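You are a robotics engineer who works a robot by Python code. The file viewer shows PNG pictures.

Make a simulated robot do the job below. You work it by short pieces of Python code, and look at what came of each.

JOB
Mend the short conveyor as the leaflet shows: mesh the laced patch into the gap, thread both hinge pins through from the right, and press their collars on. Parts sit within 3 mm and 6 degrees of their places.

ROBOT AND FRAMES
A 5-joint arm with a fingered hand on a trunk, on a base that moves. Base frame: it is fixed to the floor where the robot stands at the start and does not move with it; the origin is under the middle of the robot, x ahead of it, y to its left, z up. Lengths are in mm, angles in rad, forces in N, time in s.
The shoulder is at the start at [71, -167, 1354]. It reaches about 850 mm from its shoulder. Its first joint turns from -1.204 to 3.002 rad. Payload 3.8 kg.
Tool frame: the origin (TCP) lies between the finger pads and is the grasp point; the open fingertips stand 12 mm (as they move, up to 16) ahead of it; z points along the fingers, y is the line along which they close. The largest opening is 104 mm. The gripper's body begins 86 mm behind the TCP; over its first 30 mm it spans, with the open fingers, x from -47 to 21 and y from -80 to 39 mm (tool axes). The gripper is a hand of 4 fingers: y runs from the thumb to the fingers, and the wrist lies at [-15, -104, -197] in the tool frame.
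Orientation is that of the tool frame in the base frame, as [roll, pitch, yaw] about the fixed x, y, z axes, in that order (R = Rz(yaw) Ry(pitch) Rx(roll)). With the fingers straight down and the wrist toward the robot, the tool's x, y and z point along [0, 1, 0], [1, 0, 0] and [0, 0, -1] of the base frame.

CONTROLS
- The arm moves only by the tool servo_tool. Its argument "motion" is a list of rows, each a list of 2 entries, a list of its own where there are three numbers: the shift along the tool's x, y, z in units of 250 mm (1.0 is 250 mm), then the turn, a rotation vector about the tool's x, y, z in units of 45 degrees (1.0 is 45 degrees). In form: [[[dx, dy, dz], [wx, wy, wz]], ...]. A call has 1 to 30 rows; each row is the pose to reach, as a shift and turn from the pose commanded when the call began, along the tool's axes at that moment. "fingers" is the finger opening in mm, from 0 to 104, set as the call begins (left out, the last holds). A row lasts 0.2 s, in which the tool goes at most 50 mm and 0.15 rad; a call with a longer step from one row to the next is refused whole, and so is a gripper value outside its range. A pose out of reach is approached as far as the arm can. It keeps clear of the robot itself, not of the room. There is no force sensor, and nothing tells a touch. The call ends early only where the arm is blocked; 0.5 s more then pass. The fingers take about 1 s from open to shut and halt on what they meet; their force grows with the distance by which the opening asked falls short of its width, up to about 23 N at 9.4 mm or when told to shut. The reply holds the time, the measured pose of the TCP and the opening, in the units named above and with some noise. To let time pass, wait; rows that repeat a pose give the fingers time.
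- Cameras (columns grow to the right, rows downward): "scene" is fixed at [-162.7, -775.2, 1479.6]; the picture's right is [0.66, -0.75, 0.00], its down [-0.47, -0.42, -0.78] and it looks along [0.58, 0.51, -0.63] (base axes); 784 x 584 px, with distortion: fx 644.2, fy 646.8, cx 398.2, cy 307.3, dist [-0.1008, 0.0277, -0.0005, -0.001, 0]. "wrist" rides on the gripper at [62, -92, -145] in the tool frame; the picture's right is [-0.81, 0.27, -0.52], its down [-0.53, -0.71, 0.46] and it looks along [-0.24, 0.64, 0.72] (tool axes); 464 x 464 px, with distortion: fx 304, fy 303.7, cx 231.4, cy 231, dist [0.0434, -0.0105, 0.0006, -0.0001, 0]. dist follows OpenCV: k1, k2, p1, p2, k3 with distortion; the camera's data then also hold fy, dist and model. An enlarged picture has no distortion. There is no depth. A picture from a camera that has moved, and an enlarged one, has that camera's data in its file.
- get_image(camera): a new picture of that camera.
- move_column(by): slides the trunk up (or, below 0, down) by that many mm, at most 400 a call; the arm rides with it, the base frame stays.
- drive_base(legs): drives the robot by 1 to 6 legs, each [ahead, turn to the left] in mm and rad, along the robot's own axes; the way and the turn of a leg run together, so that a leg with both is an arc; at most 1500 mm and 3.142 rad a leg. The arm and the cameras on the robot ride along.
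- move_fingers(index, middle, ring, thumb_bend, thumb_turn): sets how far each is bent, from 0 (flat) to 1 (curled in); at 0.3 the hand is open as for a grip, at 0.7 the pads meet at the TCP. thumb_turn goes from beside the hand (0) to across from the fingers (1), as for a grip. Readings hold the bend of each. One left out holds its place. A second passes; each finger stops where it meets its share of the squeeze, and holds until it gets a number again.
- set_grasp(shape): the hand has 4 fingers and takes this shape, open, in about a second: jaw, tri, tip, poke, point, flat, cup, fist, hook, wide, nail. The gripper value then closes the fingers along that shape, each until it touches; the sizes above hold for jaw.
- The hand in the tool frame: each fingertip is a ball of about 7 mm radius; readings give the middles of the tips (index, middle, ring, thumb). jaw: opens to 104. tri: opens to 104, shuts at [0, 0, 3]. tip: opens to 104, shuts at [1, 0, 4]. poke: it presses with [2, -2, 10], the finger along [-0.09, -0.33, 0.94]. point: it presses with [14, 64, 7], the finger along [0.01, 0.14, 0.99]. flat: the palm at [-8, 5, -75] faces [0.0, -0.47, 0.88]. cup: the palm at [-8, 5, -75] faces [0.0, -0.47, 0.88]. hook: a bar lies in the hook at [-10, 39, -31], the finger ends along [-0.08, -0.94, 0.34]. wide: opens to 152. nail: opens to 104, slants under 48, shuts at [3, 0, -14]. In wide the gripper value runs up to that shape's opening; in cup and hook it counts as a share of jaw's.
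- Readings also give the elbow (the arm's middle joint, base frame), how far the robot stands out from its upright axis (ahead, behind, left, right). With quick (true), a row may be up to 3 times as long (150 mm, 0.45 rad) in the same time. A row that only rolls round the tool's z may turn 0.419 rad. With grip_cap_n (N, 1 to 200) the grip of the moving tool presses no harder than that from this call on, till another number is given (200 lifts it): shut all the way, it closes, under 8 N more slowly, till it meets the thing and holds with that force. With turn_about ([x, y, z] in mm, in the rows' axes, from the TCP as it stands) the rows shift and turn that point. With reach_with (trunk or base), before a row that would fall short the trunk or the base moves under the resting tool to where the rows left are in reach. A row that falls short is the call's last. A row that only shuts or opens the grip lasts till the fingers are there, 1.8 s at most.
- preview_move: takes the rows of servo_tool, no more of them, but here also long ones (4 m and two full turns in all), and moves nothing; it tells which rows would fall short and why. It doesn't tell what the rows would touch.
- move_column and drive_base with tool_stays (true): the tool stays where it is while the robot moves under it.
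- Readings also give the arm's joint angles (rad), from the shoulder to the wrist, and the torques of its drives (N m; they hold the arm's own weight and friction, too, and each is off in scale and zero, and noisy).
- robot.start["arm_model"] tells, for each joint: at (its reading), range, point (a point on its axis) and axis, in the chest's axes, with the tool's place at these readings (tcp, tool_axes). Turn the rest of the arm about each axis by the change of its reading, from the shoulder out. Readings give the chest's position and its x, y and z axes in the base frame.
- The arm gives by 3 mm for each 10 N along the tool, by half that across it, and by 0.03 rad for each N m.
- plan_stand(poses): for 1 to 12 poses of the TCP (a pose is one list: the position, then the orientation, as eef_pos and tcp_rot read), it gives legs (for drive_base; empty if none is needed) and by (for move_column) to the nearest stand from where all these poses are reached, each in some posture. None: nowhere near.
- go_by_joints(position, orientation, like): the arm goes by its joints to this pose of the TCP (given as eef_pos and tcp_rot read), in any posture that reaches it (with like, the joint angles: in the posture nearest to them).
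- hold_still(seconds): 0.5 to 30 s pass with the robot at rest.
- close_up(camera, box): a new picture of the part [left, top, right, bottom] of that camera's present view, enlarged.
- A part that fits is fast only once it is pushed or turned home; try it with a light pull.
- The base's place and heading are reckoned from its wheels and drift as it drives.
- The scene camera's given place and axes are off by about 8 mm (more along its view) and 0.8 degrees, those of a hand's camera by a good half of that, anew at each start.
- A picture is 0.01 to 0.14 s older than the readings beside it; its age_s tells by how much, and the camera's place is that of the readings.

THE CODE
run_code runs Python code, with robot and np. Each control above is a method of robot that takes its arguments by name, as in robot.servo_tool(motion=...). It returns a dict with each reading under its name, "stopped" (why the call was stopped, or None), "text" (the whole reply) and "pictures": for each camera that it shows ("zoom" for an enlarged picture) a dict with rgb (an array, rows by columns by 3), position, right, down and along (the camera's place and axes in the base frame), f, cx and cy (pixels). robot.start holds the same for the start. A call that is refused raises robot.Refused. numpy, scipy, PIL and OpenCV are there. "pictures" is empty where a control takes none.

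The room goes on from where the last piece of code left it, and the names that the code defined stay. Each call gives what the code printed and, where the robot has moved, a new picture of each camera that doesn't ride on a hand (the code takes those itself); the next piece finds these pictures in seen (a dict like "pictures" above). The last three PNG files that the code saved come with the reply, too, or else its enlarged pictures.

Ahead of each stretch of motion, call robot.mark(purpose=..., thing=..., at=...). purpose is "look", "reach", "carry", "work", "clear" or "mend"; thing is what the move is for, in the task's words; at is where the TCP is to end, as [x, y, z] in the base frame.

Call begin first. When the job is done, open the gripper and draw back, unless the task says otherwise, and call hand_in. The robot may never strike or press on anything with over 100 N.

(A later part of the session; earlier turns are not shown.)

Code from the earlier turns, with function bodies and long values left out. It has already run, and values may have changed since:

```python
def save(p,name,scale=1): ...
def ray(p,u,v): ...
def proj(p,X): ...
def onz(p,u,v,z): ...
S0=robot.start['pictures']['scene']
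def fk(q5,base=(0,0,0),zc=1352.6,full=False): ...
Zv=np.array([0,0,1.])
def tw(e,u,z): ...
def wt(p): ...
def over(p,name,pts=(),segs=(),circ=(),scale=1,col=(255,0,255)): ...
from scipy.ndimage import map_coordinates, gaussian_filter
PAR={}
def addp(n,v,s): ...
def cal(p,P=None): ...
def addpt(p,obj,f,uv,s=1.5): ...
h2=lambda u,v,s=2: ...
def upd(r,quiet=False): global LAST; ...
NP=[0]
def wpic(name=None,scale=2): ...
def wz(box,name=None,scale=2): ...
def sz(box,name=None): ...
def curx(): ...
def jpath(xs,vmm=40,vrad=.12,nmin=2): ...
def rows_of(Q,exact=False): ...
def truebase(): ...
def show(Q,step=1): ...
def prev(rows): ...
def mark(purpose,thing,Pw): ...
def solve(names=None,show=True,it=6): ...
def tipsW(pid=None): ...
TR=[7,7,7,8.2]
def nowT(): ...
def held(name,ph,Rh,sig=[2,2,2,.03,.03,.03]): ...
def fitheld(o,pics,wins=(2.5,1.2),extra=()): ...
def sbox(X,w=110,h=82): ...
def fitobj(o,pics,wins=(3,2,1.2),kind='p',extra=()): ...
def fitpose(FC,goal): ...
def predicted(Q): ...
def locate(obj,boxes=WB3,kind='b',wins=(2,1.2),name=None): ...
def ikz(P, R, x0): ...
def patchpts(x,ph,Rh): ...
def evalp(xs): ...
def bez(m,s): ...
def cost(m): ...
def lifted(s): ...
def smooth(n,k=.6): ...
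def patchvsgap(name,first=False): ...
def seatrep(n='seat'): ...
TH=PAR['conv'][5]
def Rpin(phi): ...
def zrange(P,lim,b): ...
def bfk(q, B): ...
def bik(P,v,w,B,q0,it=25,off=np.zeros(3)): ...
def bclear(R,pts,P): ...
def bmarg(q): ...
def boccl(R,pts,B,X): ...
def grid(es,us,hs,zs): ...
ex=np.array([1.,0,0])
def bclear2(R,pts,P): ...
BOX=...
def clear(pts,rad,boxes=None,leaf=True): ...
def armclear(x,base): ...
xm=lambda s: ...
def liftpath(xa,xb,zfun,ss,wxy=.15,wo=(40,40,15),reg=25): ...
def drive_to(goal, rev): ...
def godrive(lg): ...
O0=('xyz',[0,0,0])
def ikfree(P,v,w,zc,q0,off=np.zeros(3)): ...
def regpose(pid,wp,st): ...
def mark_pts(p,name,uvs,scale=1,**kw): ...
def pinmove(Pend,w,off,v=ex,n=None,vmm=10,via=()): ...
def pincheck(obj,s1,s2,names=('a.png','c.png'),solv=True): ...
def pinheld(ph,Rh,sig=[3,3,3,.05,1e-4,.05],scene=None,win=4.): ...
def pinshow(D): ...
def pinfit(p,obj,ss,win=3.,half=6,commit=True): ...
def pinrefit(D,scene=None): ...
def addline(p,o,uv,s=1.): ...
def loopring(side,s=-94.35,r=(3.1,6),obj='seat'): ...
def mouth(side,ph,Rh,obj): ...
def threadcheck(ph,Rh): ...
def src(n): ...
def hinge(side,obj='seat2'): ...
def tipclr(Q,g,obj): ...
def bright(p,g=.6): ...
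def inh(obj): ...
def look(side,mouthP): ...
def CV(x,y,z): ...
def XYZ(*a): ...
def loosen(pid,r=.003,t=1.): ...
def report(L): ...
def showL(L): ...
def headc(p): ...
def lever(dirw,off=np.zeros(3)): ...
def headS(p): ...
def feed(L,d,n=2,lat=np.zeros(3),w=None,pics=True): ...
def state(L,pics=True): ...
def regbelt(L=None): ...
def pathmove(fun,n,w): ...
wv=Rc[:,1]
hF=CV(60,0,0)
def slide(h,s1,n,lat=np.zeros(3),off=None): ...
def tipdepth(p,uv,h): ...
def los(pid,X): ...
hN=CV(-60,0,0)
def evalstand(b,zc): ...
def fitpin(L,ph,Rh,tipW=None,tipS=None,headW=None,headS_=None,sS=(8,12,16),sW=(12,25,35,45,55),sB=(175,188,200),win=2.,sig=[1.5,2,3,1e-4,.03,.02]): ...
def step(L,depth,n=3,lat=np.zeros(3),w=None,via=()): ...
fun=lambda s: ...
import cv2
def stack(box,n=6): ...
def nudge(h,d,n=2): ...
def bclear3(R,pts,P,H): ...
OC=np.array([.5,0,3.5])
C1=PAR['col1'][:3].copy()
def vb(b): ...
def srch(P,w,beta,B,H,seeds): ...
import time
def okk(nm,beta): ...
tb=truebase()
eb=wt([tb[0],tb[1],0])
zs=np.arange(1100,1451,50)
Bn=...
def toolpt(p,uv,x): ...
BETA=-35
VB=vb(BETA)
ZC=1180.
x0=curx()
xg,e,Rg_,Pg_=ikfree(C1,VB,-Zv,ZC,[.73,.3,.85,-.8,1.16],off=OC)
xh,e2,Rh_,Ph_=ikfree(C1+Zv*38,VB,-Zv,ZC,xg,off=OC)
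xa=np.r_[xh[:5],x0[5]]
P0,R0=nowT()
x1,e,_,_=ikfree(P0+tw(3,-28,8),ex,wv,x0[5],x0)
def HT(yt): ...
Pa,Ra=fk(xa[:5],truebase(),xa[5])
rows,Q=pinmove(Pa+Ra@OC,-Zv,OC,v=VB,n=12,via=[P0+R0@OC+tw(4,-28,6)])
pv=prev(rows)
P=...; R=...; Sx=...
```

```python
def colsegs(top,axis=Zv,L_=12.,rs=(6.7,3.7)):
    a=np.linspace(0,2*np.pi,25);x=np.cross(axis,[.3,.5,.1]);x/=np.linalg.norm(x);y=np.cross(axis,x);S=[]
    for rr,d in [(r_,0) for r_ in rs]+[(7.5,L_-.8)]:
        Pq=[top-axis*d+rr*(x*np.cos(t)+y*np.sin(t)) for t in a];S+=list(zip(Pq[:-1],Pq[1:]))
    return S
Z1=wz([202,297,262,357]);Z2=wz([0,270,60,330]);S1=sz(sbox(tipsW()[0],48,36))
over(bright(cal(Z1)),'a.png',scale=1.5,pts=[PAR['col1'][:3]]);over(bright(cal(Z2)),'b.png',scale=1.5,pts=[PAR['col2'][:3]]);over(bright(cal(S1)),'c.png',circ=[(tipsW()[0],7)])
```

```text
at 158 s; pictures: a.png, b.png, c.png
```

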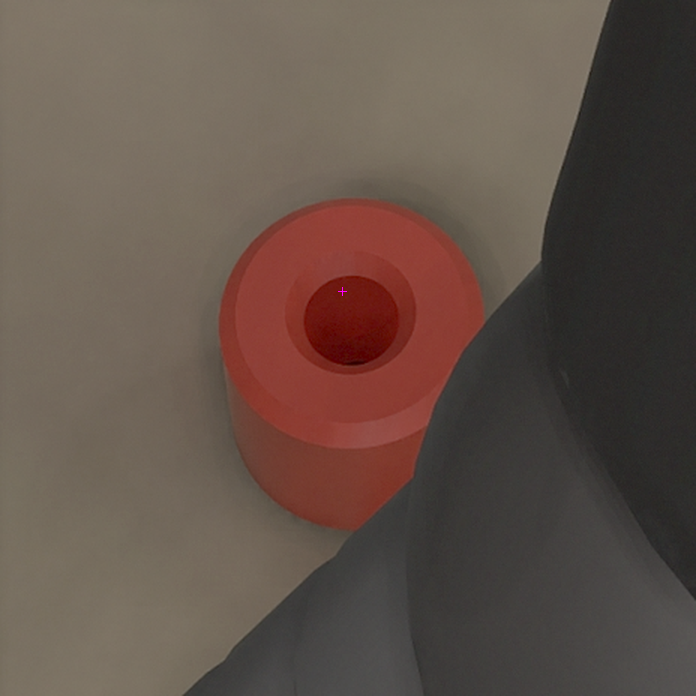

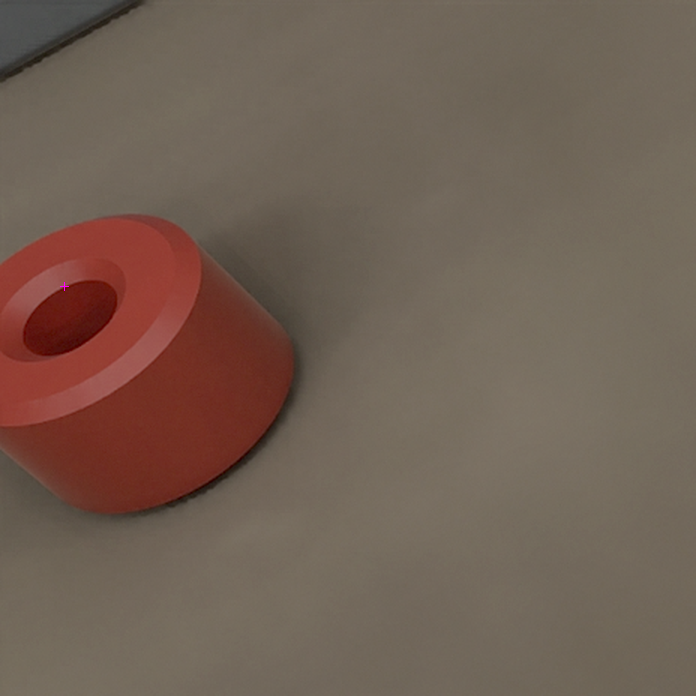

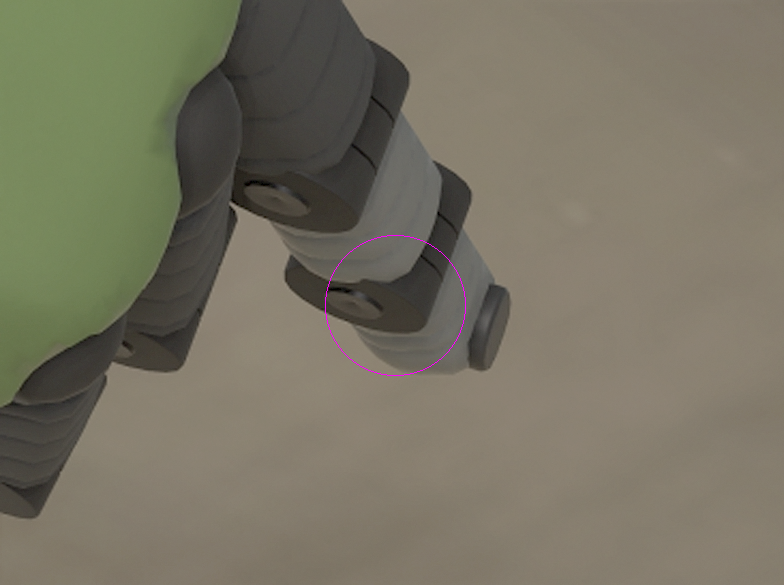

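```python
pid=NP[0];loosen(pid,.003,1.5)
addpt(Z1,'col1',O0,h2(350.5,312.5,1.5),2.);addpt(Z2,'col2',O0,h2(62,310,1.5),3.)
solve(['pn%d'%pid],show=['pn%d'%pid]);P,R=nowT();print(R.T@(PAR['col1'][:3]-P),R.T@-Zv)
C1=PAR['col1'][:3].copy();C1[2]=792.6-3.7
rows,Q=pinmove(C1+Zv*2,-Zv,OC,v=VB,n=5);print(prev(rows))
r=upd(robot.servo_tool(motion=rows,fingers=30))
wpic();Zc=wz([170,250,280,360]);Sx=sz(sbox(C1,60,45));kw=dict(segs=colsegs(PAR['col1'][:3]),circ=list(zip(tipsW(),TR))[0::3])
over(bright(cal(Zc)),'a.png',scale=2,**kw);over(bright(cal(Sx)),'b.png',**kw)
```

```text
rms 0.15 n 4 max 0.3
pn67 [-0.0004, -0.0011, -0.0014, 0.8829, -0.6439, 0.0815] +- [0.003, 0.003, 0.002, 0.486, 0.647, 0.658]
[-22.141  -0.765  33.477] [-0.579 -0.003  0.815]
n 5 end [   0.71    0.31    0.9    -0.8     1.17 1181.  ] marg 0.6 z [ 0.49  0.3  -0.82]
every row is in reach
t 159.6 stop None tcp(e,u,z) [ 620.8 -361.8  791.8] rot [3.138, -0.61, 0.287] gap 29.6 
  q [0.71, 0.309, 0.0, 0.902, 0.0, -0.803, 1.166] chest [-132.6, 11.4, 1181.0] base [-132.7, 12.0, -0.23] 
  tips [[1.2, 18.7, 2.8], [-8.9, -4.2, -47.6], [-24.7, -7.4, -55.9], [0.9, -20.8, 1.9]] bend [0.62, 0.94, 0.96, 0.59, 1.0] tq [10.41, 3.82, 0.19, 6.32, 0.02, 0.56, -0.04]
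at 160 s; pictures: scene, a.png, b.png
```

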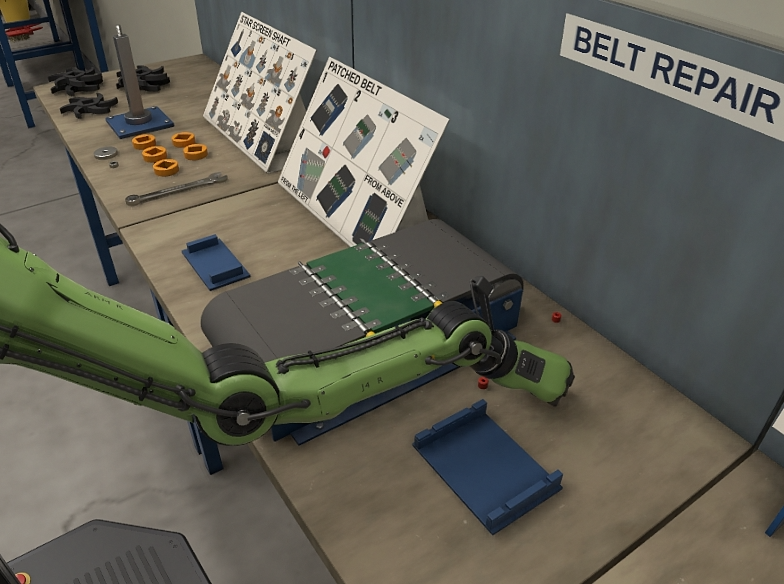

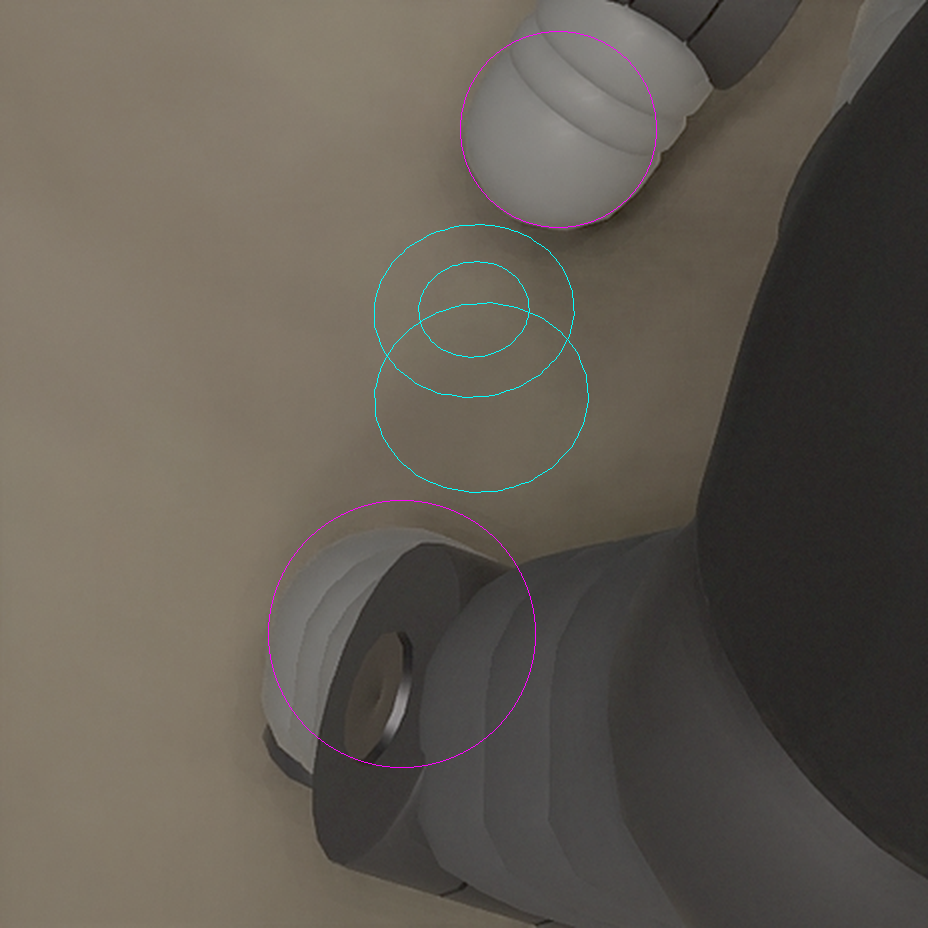

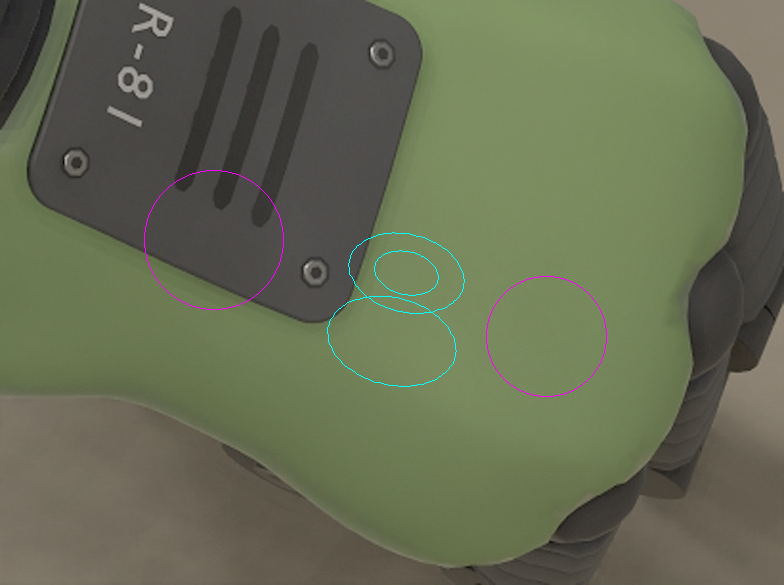

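```python
Sx=sz([460,365,508,401]);save(bright(Sx),'a.png');wp=wpic('b.png')
print(wt(onz(cal(S0),484,380,792.5)))
```

```text
[ 553.95 -300.32  792.5 ]
at 160 s; pictures: a.png, b.png
```

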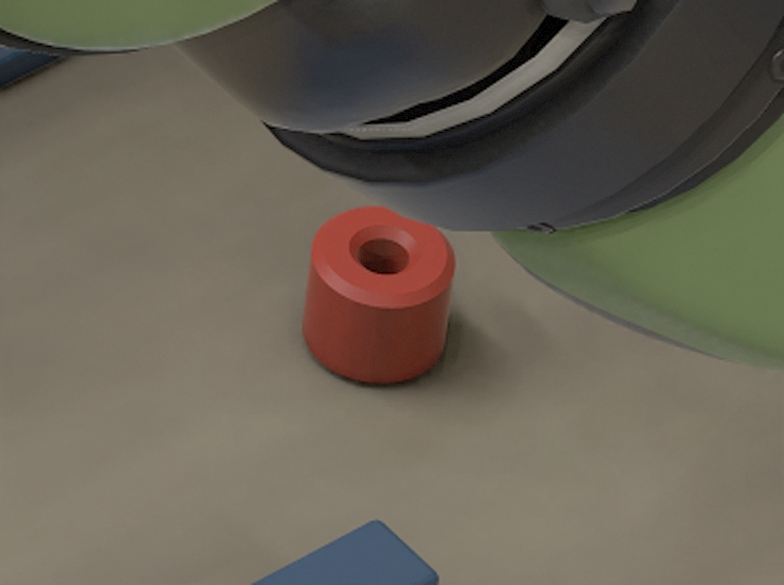

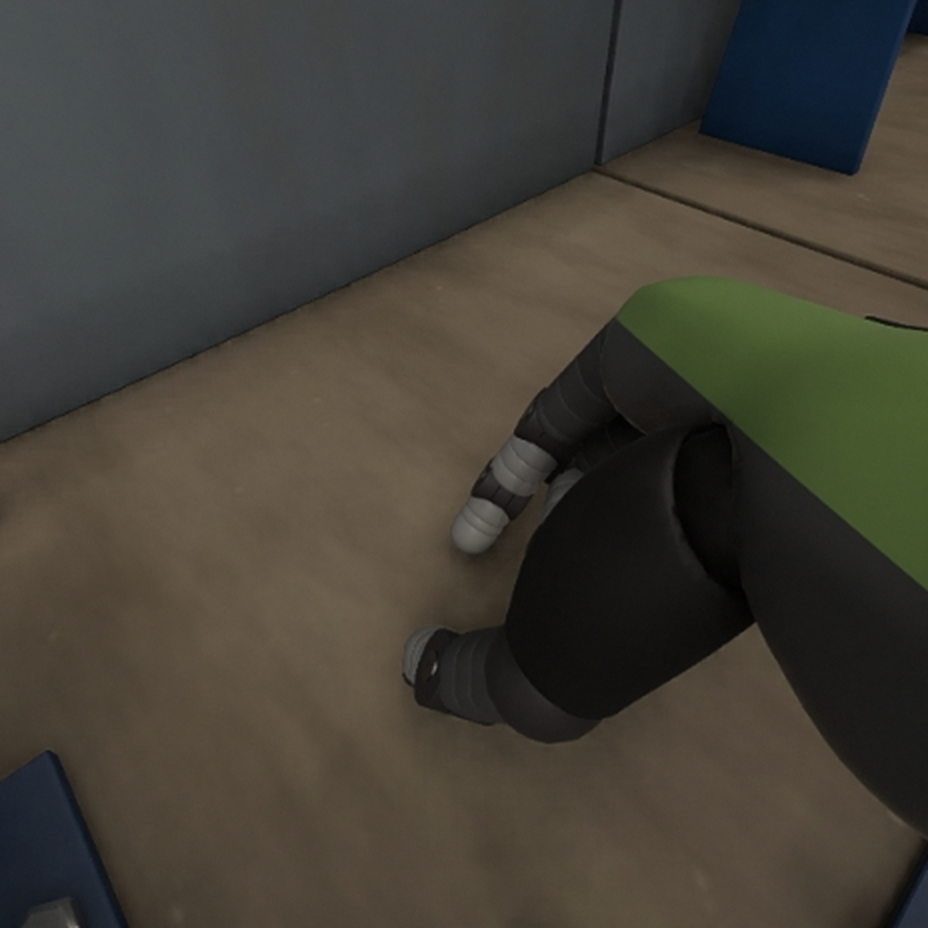

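```python
c1b=onz(cal(Sx),384,250.5,792.5);addp('col1b',[*c1b,0,0,0],[3,3,.3,1e-4,1e-4,1e-4]);addpt(Sx,'col1b',O0,(384,250.5),2.);print(wt(c1b))
C1=c1b.copy();C1[2]=792.5-3.7;x0=curx()
BOX.append((398,418,-230,-200,880,896));BOX.append((518,538,-225,-200,880,896))
zs=np.array([1181,1220,1260]);b=srch(C1,-Zv,BETA,np.array([[*truebase(),z] for z in zs]),HT(22),[x0[:5]])
for i,z in enumerate(zs): print(z,b['q'][i].round(2),'m',b['m'][i].round(2),'arm',b['ca'][i].round(),'hand',b['ch'][i].round(1),'y',wt(b['R'][i][:,1]).round(2))
P0,R0=nowT();A=P0+R0@OC
rows,Q=pinmove(C1+Zv*24,-Zv,OC,v=VB,n=7,via=[A+(C1-A)*.3+Zv*26])
q=Q[:,:5];p,R,pts,_=bfk(q,np.array([[*truebase(),x0[5]]]*len(q)));print([wt(a).round().tolist() for a in p],bclear3(R,pts,p,HT(22)));print(prev(rows))
```

```text
[ 553.084 -300.178  792.5  ]
1181 [ 0.41  0.29  1.43 -1.03  1.22] m 0.7 arm 29.0 hand 5.4 y [ 0.57 -0.82 -0.  ]
1220 [ 0.39  0.28  1.32 -0.9   1.21] m 0.68 arm 33.0 hand 4.8 y [ 0.59 -0.81 -0.  ]
1260 [ 0.4   0.27  1.18 -0.75  1.19] m 0.67 arm 36.0 hand 4.0 y [ 0.6 -0.8 -0. ]
n 7 end [   0.43    0.3     1.49   -1.11    1.23 1181.  ] marg 0.68 z [ 0.48  0.32 -0.82]
[[622.0, -348.0, 797.0], [613.0, -342.0, 807.0], [602.0, -335.0, 817.0], [586.0, -325.0, 816.0], [571.0, -315.0, 815.0], [559.0, -307.0, 815.0], [552.0, -302.0, 814.0]] (array([49.183, 48.19 , 46.777, 43.89 , 40.568, 36.478, 34.872]), array([18.407, 28.335, 37.764, 32.936, 24.258, 19.937, 14.399]))
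every row is in reach
at 160 s; pictures: scene
```

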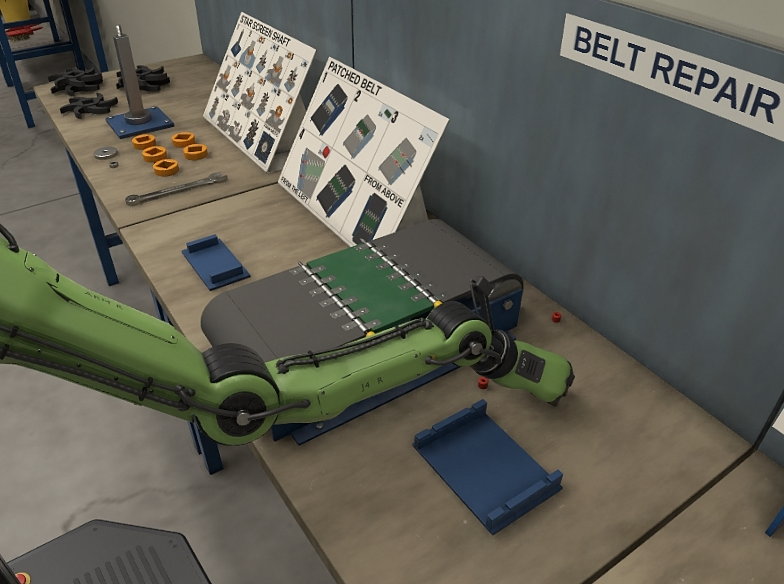

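```python
H=HT(22);R=b['R'][0];p=b['p'][0]
for h in H:
    X=p+R@h[:3];print(h,wt(X).round(),[round(float(clear(X,h[3],boxes=[bx],leaf=False)[0])) for bx in BOX])
```

```text
[  4.   32.  -10.    8.5] [ 567. -329.  802.] [13, 93, 107, 117, 47, 117, 117]
[  8.   41.  -29.    9.5] [ 566. -341.  820.] [30, 103, 117, 126, 45, 126, 124]
[ 12.  28. -63.  13.] [ 545. -340.  850.] [57, 99, 113, 129, 40, 129, 106]
[-10.   21.  -34.    9.5] [ 540. -335.  813.] [24, 97, 111, 132, 19, 132, 119]
[-10.   -6.  -47.    8.5] [ 519. -317.  824.] [36, 80, 94, 130, 19, 130, 99]
[-28.   21.  -34.    9.5] [ 528. -343.  803.] [14, 106, 120, 146, 6, 146, 131]
[-28.   -6.  -47.    8.5] [ 507. -325.  814.] [25, 89, 103, 145, 6, 137, 112]
[-10.  28. -63.  13.] [ 531. -350.  837.] [44, 109, 123, 145, 21, 145, 119]
[-32.  28. -65.  13.] [ 515. -361.  826.] [33, 120, 134, 163, 5, 158, 133]
[  0.  -35.  -14.   10.5] [ 525. -277.  803.] [12, 39, 53, 100, 51, 100, 83]
[  0.  -43.2 -50.   13. ] [ 503. -282.  832.] [39, 41, 55, 115, 48, 98, 63]
[  0. -45. -85.  18.] [ 485. -292.  861.] [63, 47, 60, 132, 52, 76, 59]
[-12.   0. -95.  32.] [ 498. -338.  862.] [50, 78, 92, 138, 22, 104, 84]
[ -15.  -35. -120.   34.] [ 465. -319.  881.] [67, 60, 71, 144, 41, 67, 74]
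[ -15.  -70. -152.   42.] [ 429. -301.  907.] [85, 46, 46, 105, 64, 31, 75]
[  62.  -92. -145.   25.] [ 472. -245.  946.] [141, 64, 35, 146, 141, 50, 46]
at 160 s; pictures: none, as the robot has not moved
```

```python
def HT(yt):
    return np.array([[4,yt+10,-10,8.5],[8,yt*.5+30,-29,9.5],[12,28,-63,13],[-10,25,-31,9.5],[-10,0,-40,8.5],[-28,25,-31,9.5],[-28,-1,-42,8.5],[-10,28,-63,13],[-32,28,-65,13],
      [0,-yt-13,-14,10.5],[0,-yt*.6-30,-50,13],[0,-45,-85,18],[-12,0,-95,32],[-15,-35,-120,34],[-15,-70,-152,42],[62,-92,-145,25]],float)
OC=np.array([.7,0,2.8])
for be in(-35,-27,-20):
    b=srch(C1,-Zv,be,np.array([[*truebase(),x0[5]]]),HT(22),[x0[:5]]);print(be,b['q'][0].round(2),b['ca'].round(),b['ch'].round(1))
BETA=-27;VB=vb(BETA)
rows,Q=pinmove(C1+Zv*24,-Zv,OC,v=VB,n=7,via=[A+(C1-A)*.3+Zv*26]);print(prev(rows))
mark('mend','first collar',C1)
r=upd(robot.servo_tool(motion=rows))
wpic();Zc=wz([170,250,280,360]);kw=dict(segs=colsegs(c1b),circ=list(zip(tipsW(),TR))[0::3])
over(bright(cal(Zc)),'a.png',scale=2,**kw);P,R=nowT();Sx=sz(sbox(P+R@[-20,10,-30],70,52));over(bright(cal(Sx)),'b.png',circ=[(P+R@h[:3],h[3]) for h in HT(22)[[0,1,3,5,6]]])
```

```text
-35 [ 0.41  0.29  1.43 -1.03  1.22] [29.] [2.1]
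-27 [ 0.47  0.28  1.39 -1.13  1.06] [29.] [4.4]
-20 [ 0.53  0.27  1.34 -1.2   0.9 ] [32.] [9.8]
n 7 end [   0.49    0.29    1.44   -1.2     1.07 1181.  ] marg 0.67 z [ 0.36  0.28 -0.89]
every row is in reach
t 162.2 stop None tcp(e,u,z) [ 547.4 -311.4  815.4] rot [-3.138, -0.475, 0.39] gap 28.4 
  q [0.496, 0.288, 0.0, 1.442, 0.0, -1.21, 1.073] chest [-132.6, 11.4, 1181.0] base [-132.7, 12.0, -0.23] 
  tips [[0.0, 22.3, 4.3], [-8.9, -4.1, -46.9], [-24.4, -7.4, -55.1], [0.0, -23.2, 2.8]] bend [0.58, 0.93, 0.95, 0.58, 1.0] tq [9.46, 3.55, 0.14, 6.22, 0.0, 0.59, 0.03]
at 162 s; pictures: scene, a.png, b.png
```

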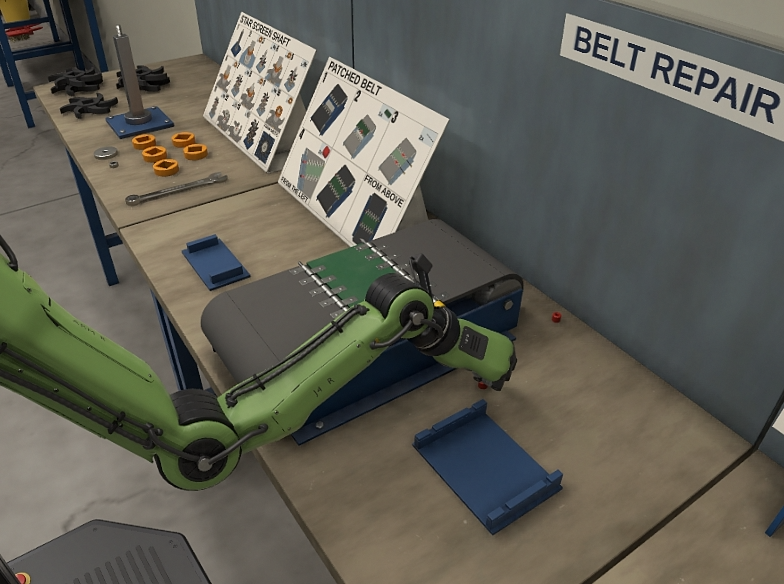

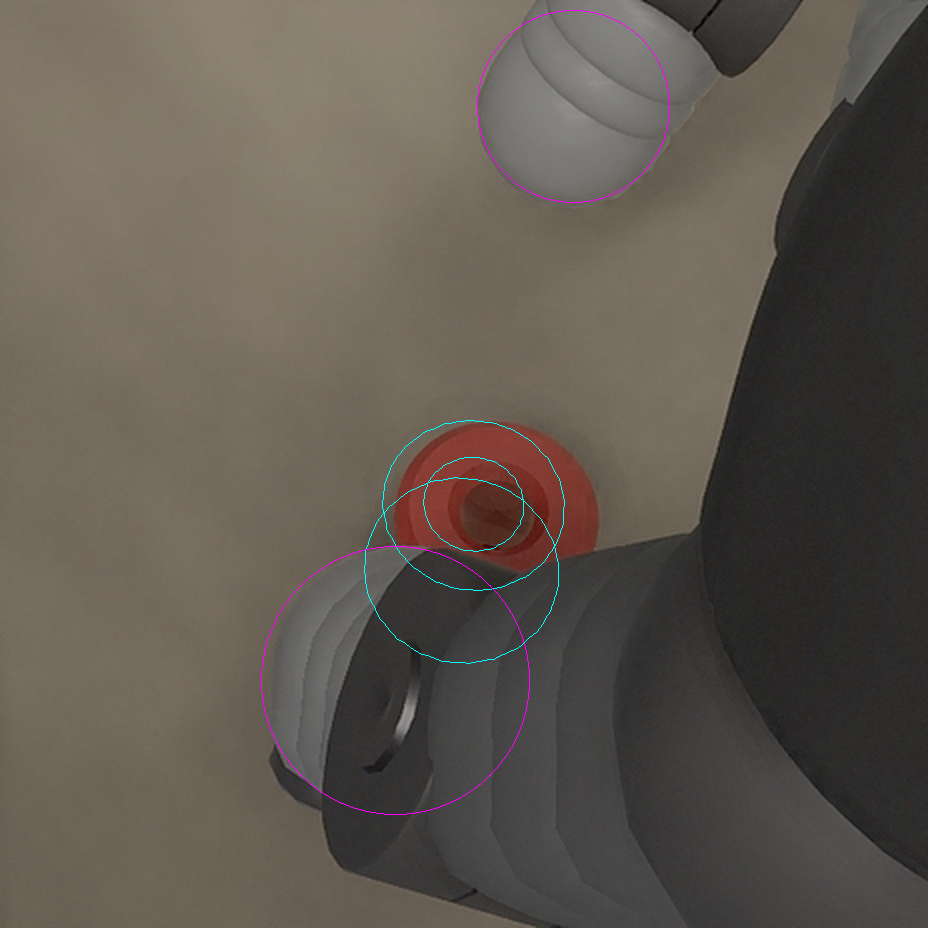

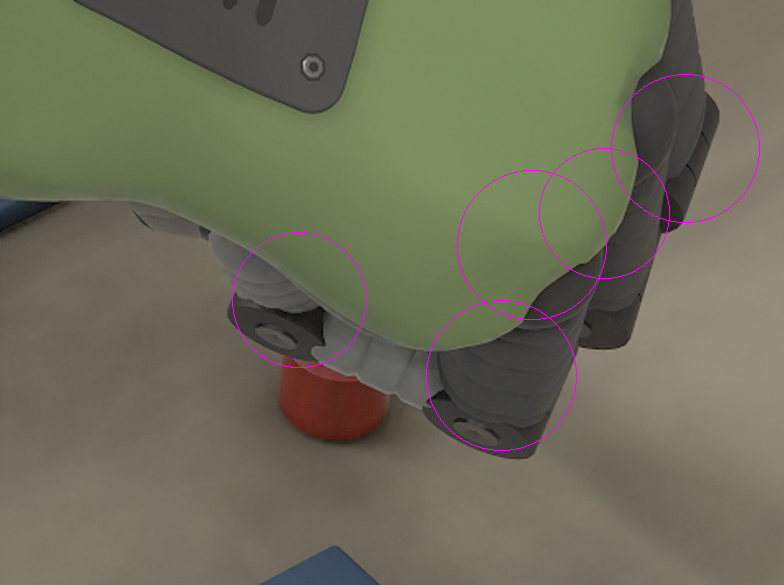

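```python
pid=NP[0];loosen(pid,.002,1.);addpt(Zc,'col1b',O0,h2(498,510),1.)
solve(['pn%d'%pid,'col1b'],show=['pn%d'%pid,'col1b']);c1b=PAR['col1b'][:3].copy();C1=c1b.copy();C1[2]=792.5-3.3
OC=np.array([.2,-.3,3.5])
rows,Q=pinmove(C1,-Zv,OC,v=VB,n=4);print(prev(rows))
r=upd(robot.servo_tool(motion=rows))
wpic();Zc=wz([170,250,280,360]);kw=dict(segs=colsegs(c1b),circ=list(zip(tipsW(),TR))[0::3])
over(bright(cal(Zc)),'a.png',scale=2,**kw);P,R=nowT();Sx=sz(sbox(P+R@[-20,10,-30],70,52));save(bright(Sx),'b.png')
```

```text
rms 0.23 n 4 max 0.4
pn70 [0.0004, -0.0009, 0.0005, 1.2411, 0.5428, 0.0525] +- [0.002, 0.002, 0.002, 0.51, 0.582, 0.919]
col1b [459.053, -430.3275, 792.6184, 0.0, 0.0, 0.0] +- [0.361, 0.262, 0.286, 0.0, 0.0, 0.0]
n 4 end [   0.47    0.28    1.39   -1.13    1.07 1181.  ] marg 0.69 z [ 0.35  0.29 -0.89]
every row is in reach
t 163.4 stop None tcp(e,u,z) [ 545.1 -313.1  792.7] rot [3.137, -0.473, 0.41] gap 28.8 
  q [0.469, 0.288, 0.0, 1.395, 0.0, -1.133, 1.068] chest [-133.0, 11.6, 1181.1] base [-132.7, 12.0, -0.23] 
  tips [[0.0, 22.3, 4.3], [-8.9, -4.1, -46.9], [-24.4, -7.4, -55.1], [0.6, -22.7, 2.6]] bend [0.58, 0.93, 0.95, 0.58, 1.0] tq [7.6, 2.48, 0.13, 5.03, 0.01, 0.33, -0.08]
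at 163 s; pictures: scene, a.png, b.png
```

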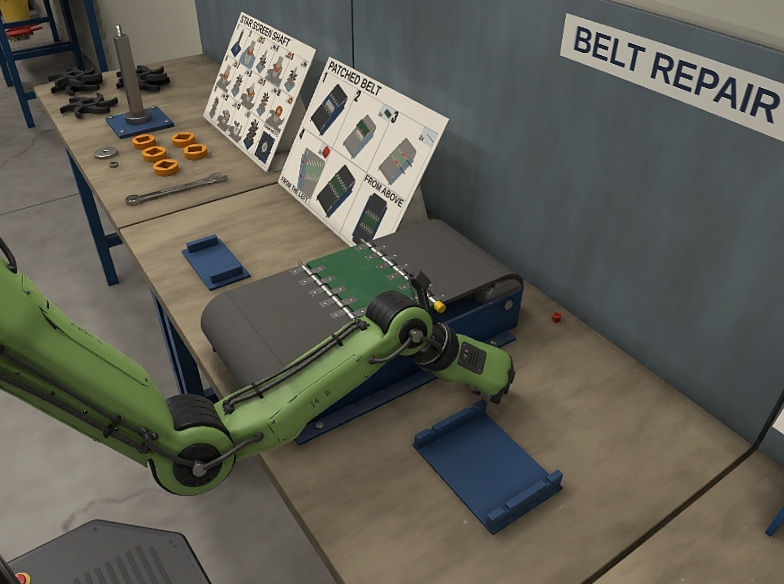

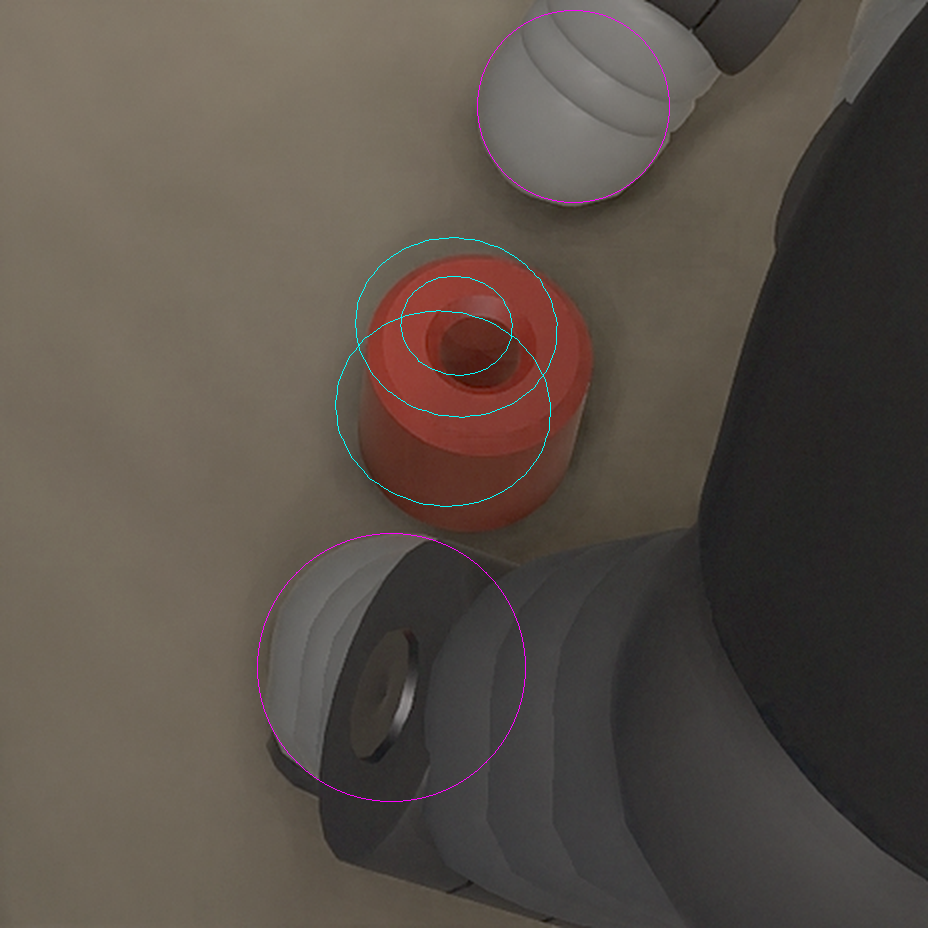

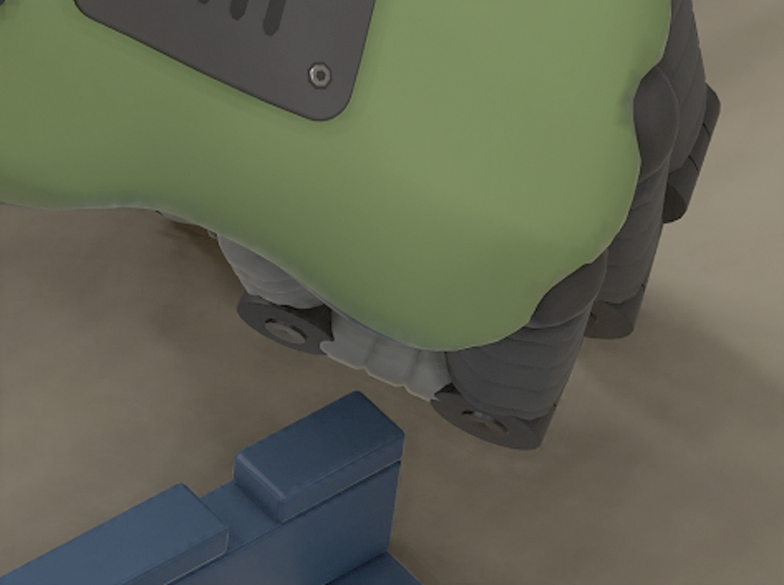

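```python
from scipy.spatial import ConvexHull
from scipy.optimize import least_squares
from scipy.ndimage import label,binary_fill_holes
CR,CL,CH=7.5,12.,.95
def redpts(p,near=None,step=3):
    a=gaussian_filter(p['rgb'].astype(float),(.8,.8,0));s=(a[...,0]-a[...,1])/(a[...,0]+a[...,1]+8);m=s>.23
    lb,n=label(m);cnt=np.bincount(lb.ravel())[1:]
    if near is None: k=cnt.argmax()+1
    else:
        ks=[i+1 for i in range(n) if cnt[i]>300];k=min(ks,key=lambda i:np.linalg.norm(np.argwhere(lb==i).mean(0)[::-1]-near))
    m=binary_fill_holes(lb==k);c=max(cv2.findContours(m.astype(np.uint8),cv2.RETR_EXTERNAL,cv2.CHAIN_APPROX_NONE)[0],key=len)[:,0].astype(float)
    g=gaussian_filter(m.astype(float),3);gy,gx=np.gradient(g);out=[];d=a[...,0]-a[...,1]
    for u,v in c[::step]:
        if u<6 or v<6 or u>m.shape[1]-7 or v>m.shape[0]-7: continue
        nn=-np.array([gx[int(v),int(u)],gy[int(v),int(u)]]);nn/=np.linalg.norm(nn)+1e-9;t=np.arange(-5,5.01,.25);f=map_coordinates(d,[v+t*nn[1],u+t*nn[0]],order=1)
        th=(f[:5].mean()+f[-5:].mean())/2;i=np.nonzero((f[:-1]>=th)&(f[1:]<th))[0]
        if len(i): i=i[np.abs(t[i]).argmin()];out.append([u,v]+nn*(t[i]+.25*(f[i]-th)/(f[i]-f[i+1])))
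    return np.array(out)
_a=np.linspace(0,2*np.pi,49)[:-1]
def colpts(top,ax):
    """ax points from the top (rear) face to the leading face"""
    x=np.cross(ax,[.3,.5,.1]);x/=np.linalg.norm(x);y=np.cross(ax,x);ring=np.outer(np.cos(_a),x)+np.outer(np.sin(_a),y)
    return np.vstack([top+ax*d+ring*r_ for r_,d in((CR-CH,0),(CR,CH),(CR,CL-CH),(CR-CH,CL))])
def sild(c,top,ax,U):
    eq=ConvexHull(proj(c,colpts(top,ax))).equations;return (U@eq[:,:2].T+eq[:,2]).max(1)
def fitcol(obs,top,ax,sp=3.,sa=1e-4,pts=(),show=True):
    """obs: [(calibrated picture, outline points)], pts: [(picture, depth along axis, uv, sigma)]"""
    x=np.cross(ax,[.3,.5,.1]);x/=np.linalg.norm(x);y=np.cross(ax,x)
    def un(v): a=ax+x*v[3]+y*v[4];return top+v[:3],a/np.linalg.norm(a)
    def res(v,W=None):
        t,a=un(v);r=[]
        for i,(c,U) in enumerate(obs):
            sc=c['f']/((t-c['position'])@c['along']);d=sild(c,t,a,U)/sc;r.append(d if W is None else d*W[i]/.06/np.sqrt(len(U)/12))
        if W is None: return r
        for c,dd,uv,s in pts: r.append((proj(c,t+a*dd)[0]-uv)/s)
        return np.concatenate(r+[v/np.array([sp]*3+[sa]*2)])
    v=np.zeros(5)
    for k in(3,1.5,.7,.3,.15,.12):
        W=[np.where(d<0,1/(1+(d/k)**2),1/np.sqrt(1+(d/k/2)**2)) for d in res(v)];o=least_squares(res,v,args=(W,),x_scale=[1,1,1,.05,.05]);v=o.x
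    sd=np.sqrt(np.diag(np.linalg.inv(o.jac.T@o.jac)))
    if show: print('inliers',[(int((np.abs(d)<.15).sum()),len(d)) for d in res(v)],'shift',v.round(3),'sd',sd.round(2))
    return un(v)
def colshow(c,name,top,ax,U=None,scale=1.5,**kw):
    Pq=colpts(top,ax);h=ConvexHull(proj(c,Pq)).vertices;S=[(Pq[i],Pq[j]) for i,j in zip(h,np.roll(h,1))]
    x=np.cross(ax,[.3,.5,.1]);x/=np.linalg.norm(x);y=np.cross(ax,x);d=0 if (c['position']-top)@ax<0 else CL
    rg=[top+ax*d+3.68*(x*np.cos(t)+y*np.sin(t)) for t in np.linspace(0,2*np.pi,17)];S+=list(zip(rg[:-1],rg[1:]))
    over(bright(c),name,segs=S+list(kw.pop('segs',[])),scale=scale,**kw)
U=redpts(Zc);c=cal(Zc);t_,a_=fitcol([(c,U)],c1b,-Zv,pts=[(c,0,np.array(h2(481,345)),1.)])
P,R=nowT();print('top in hand',(R.T@(t_-P)).round(2),'axis',(R.T@a_).round(3),'world',wt(t_).round(1))
for nm,T_ in zip(('index','thumb'),tipsW()[[0,3]]): print(nm,'below top',round((T_-t_)@a_,2),'in hand side',(R.T@((T_-t_)-a_*((T_-t_)@a_))).round(2))
colshow(c,'a.png',t_,a_,scale=2)
U1=redpts(Z1);c=cal(Z1);print(wt(fitcol([(c,U1)],PAR['col1'][:3],-Zv,pts=[(c,0,np.array(h2(350.5,312.5,1.5)),1.)])[0]),wt(PAR['col1'][:3]))
```

```text
inliers [(96, 125)] shift [-2.577  0.751  1.12  -0.    -0.   ] sd [0.11 0.18 0.38 0.   0.  ]
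top in hand [ 3.03 -2.09 -0.63] axis [-0.453 -0.003  0.892] world [ 550.2 -300.3  793.7]
index below top 5.7 in hand side [-0.45 24.41 -0.14]
thumb below top 4.05 in hand side [ -0.6  -20.6   -0.38]
inliers [(131, 186)] shift [-0.883  1.152  2.796 -0.    -0.   ] sd [0.18 0.22 0.57 0.   0.  ]
[ 629.816 -349.401  795.722] [ 630.961 -350.292  792.926]
at 163 s; pictures: a.png
```

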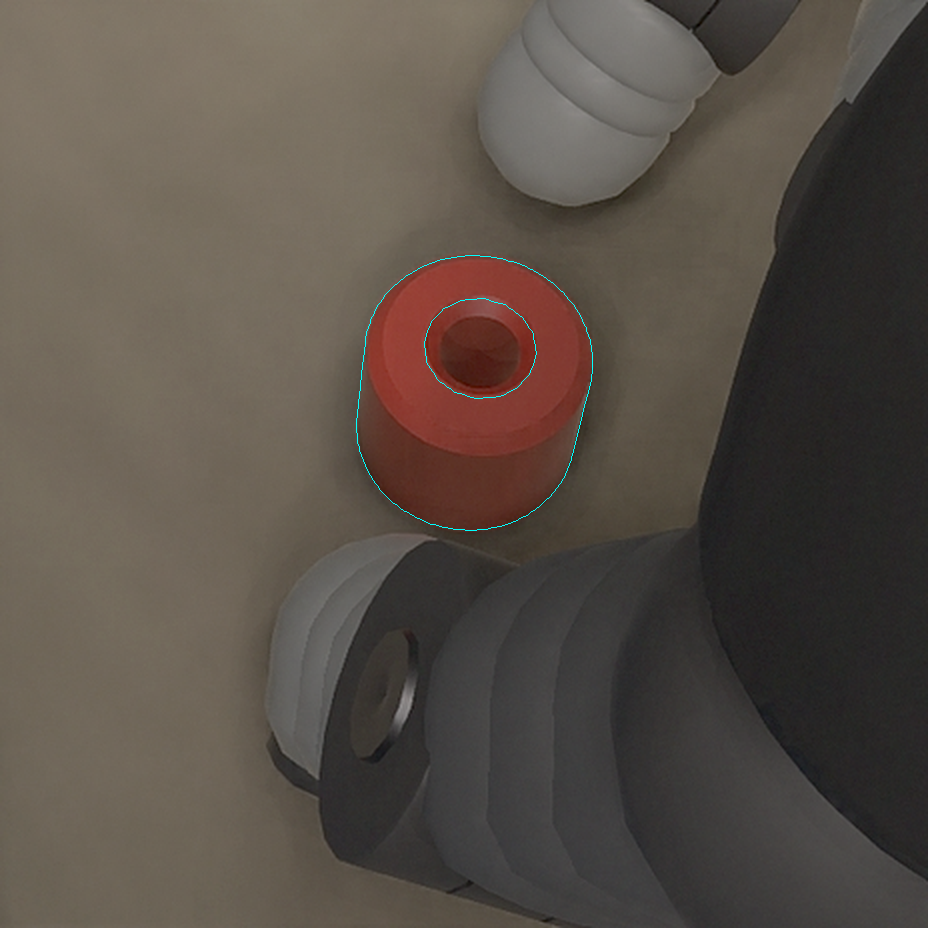

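```python
up=[[list(map(float,R.T@Zv*.8/250)),[0.,0.,0.]]]
r=upd(robot.servo_tool(motion=up*4,fingers=0,grip_cap_n=7))
wpic();Zc=wz([170,250,280,360]);save(bright(Zc),'a.png',2)
```

```text
t 164.7 stop None tcp(e,u,z) [ 544.8 -312.3  791.7] rot [3.14, -0.473, 0.405] gap 11.6 
  q [0.471, 0.286, 0.0, 1.395, 0.0, -1.136, 1.068] chest [-132.9, 11.7, 1181.0] base [-132.7, 12.0, -0.23] 
  tips [[0.8, 9.7, 4.3], [-8.4, -4.3, -50.5], [-25.0, -7.1, -58.0], [1.9, -13.9, 3.4]] bend [0.68, 0.95, 0.97, 0.65, 1.0] tq [8.21, 4.14, 0.14, 5.51, -0.01, 0.49, -0.04]
at 165 s; pictures: scene, a.png
```

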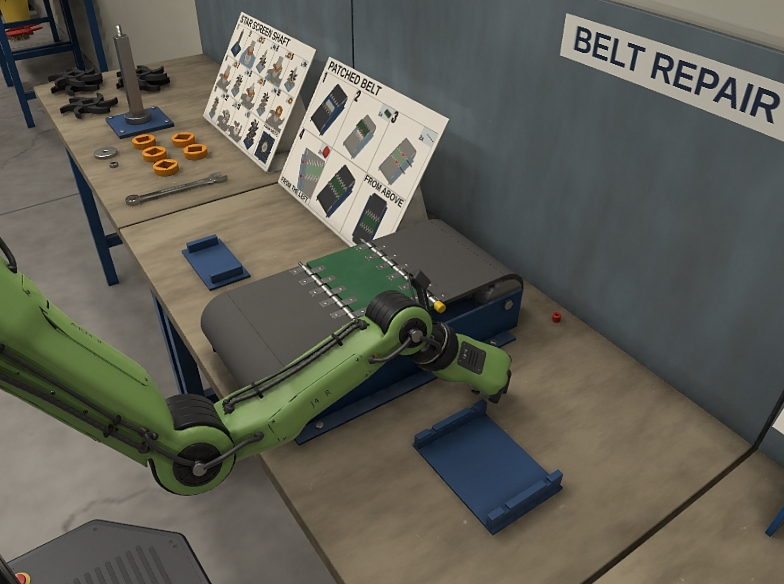

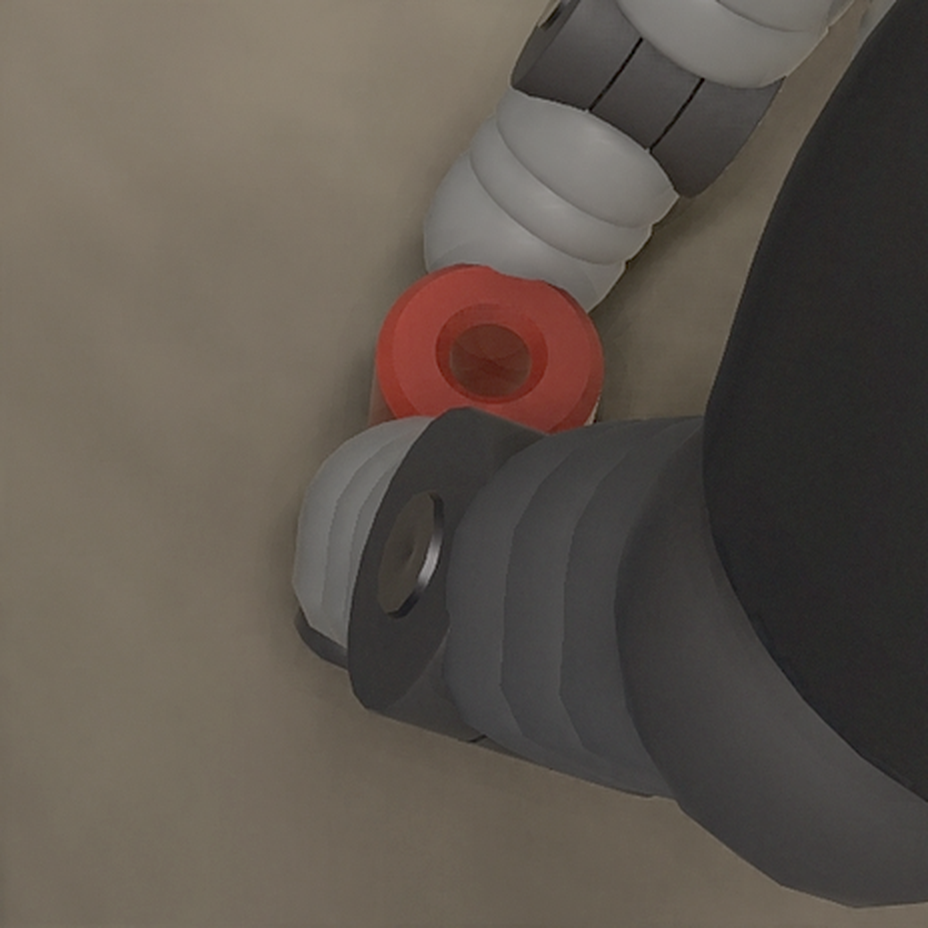

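```python
U=redpts(Zc);c=cal(Zc);P,R=nowT();tH,aH=fitcol([(c,U)],P+R@[2.5,-2.5,-.3],-Zv,sp=1.,pts=[(c,0,np.array(h2(491,353)),1.)]);print('top in hand',(R.T@(tH-P)).round(2),(R.T@aH).round(3))
C2=PAR['col2'][:3].copy();C2[2]=788.5
T4,B4=grid(range(-120,61,30),range(-250,201,50),range(-10,71,10),range(1100,1401,50));print(len(B4));t0=time.time();R4={}
for beta in(-27,-35,-42):
    b=srch(C2,-Zv,beta,B4,HT(20),[[.8,.3,.9,-.8,1.1],[.3,.7,.9,-.6,1.5]]);R4[beta]=b;ok=(b['sc']>-900)&(b['m']>.25)&(b['ca']>20)
    print('beta',beta,'best hand',b['ch'][ok].max().round(1))
    for u in range(-250,201,50):
        s=''
        for e in range(-120,61,30):
            k=ok&(T4[:,0]==e)&(T4[:,1]==u)&(b['ch']>b['ch'][ok].max()-2.5);hs=sorted(set(T4[k,2].astype(int).tolist()))
            if hs: s+=' e%d:%s'%(e,','.join(map(str,hs)))
        if s: print(' u',u,s)
print(time.time()-t0)
```

```text
inliers [(45, 106)] shift [-0.177 -0.639 -0.037 -0.    -0.   ] sd [0.19 0.31 0.58 0.   0.  ]
top in hand [ 2.11 -1.99 -0.46] [-0.452  0.002  0.892]
4081
beta -27 best hand 3.8
 u -250  e-120:40 e-90:40,50 e-60:40,50 e-30:40,50,60 e0:40,50,60 e30:40 e60:40
 u -200  e-120:40 e-90:30,40 e-60:30,40 e-30:30,40,50 e0:30,40,50 e30:30,40 e60:40,50,70
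 u -150  e-120:30 e-90:30 e-60:30,40 e-30:20,30,40 e0:30,40 e30:30,40,50,70 e60:30,40,60
 u -100  e-90:20 e-60:20 e-30:20,30 e0:20,30,40 e30:20,30,40,50 e60:20,30,40,60
 u -50  e-60:10 e-30:10 e0:10,20 e30:10,20 e60:10,20,30,40,50
 u 0  e-30:0 e0:0 e30:0,10 e60:-10,0,10
 u 50  e30:-10 e60:-10,50
beta -35 best hand 7.3
 u -250  e-120:40 e-90:40,50 e-60:40,50 e-30:40,50,60 e0:40,50,60 e30:40,50 e60:40
 u -200  e-120:30,40 e-90:30,40 e-60:30,40,50 e-30:30,40,50 e0:30,40,50 e30:30,40 e60:40,50
 u -150  e-120:20,30 e-90:20,30 e-60:20,30,40 e-30:20,30,40,50,60 e0:20,30,40,60 e30:20,30,40,50 e60:20,30,40
 u -100  e-60:10,20 e-30:10,20,30 e0:10,20,30,40,50 e30:10,20,30,40,50 e60:10,20,30,40
 u -50  e-30:0,10 e0:0,10 e30:-10,0,10,20,30,40 e60:-10,0,10,20,30,40
 u 0  e30:-10,50 e60:-10,40
beta -42 best hand 5.8
 u -250  e-120:30,40 e-90:20,30,40,50 e-60:20,30,40,50,60 e-30:20,30,40,50,60 e0:20,30,40,50 e30:30,40,50 e60:30,40
 u -200  e-120:20,30,40 e-90:10,20,30,40 e-60:10,20,30,40,50,60 e-30:10,20,30,40,50 e0:10,20,30,40,50 e30:10,20,30,40 e60:10,20,30,40
 u -150  e-120:20 e-90:10,20 e-60:0,10,20,30,40,50,60 e-30:0,10,20,30,40,50 e0:0,10,20,30,40,50 e30:0,10,20,30,40 e60:0,10,20,30,40
 u -100  e-60:10,20,60 e-30:0,10,20,30,40,50 e0:-10,0,10,20,30,40,50 e30:-10,0,10,20,30,40 e60:-10,0,10,20,30,40
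 u -50  e-30:50 e0:0,40,50 e30:-10,0,20,30,40 e60:-10,0,10,20,30,40
 u 0  e0:50 e30:40 e60:30,40
 u 50  e60:40
 u 100  e60:40
5.882566213607788
at 165 s; pictures: none, as the robot has not moved
```

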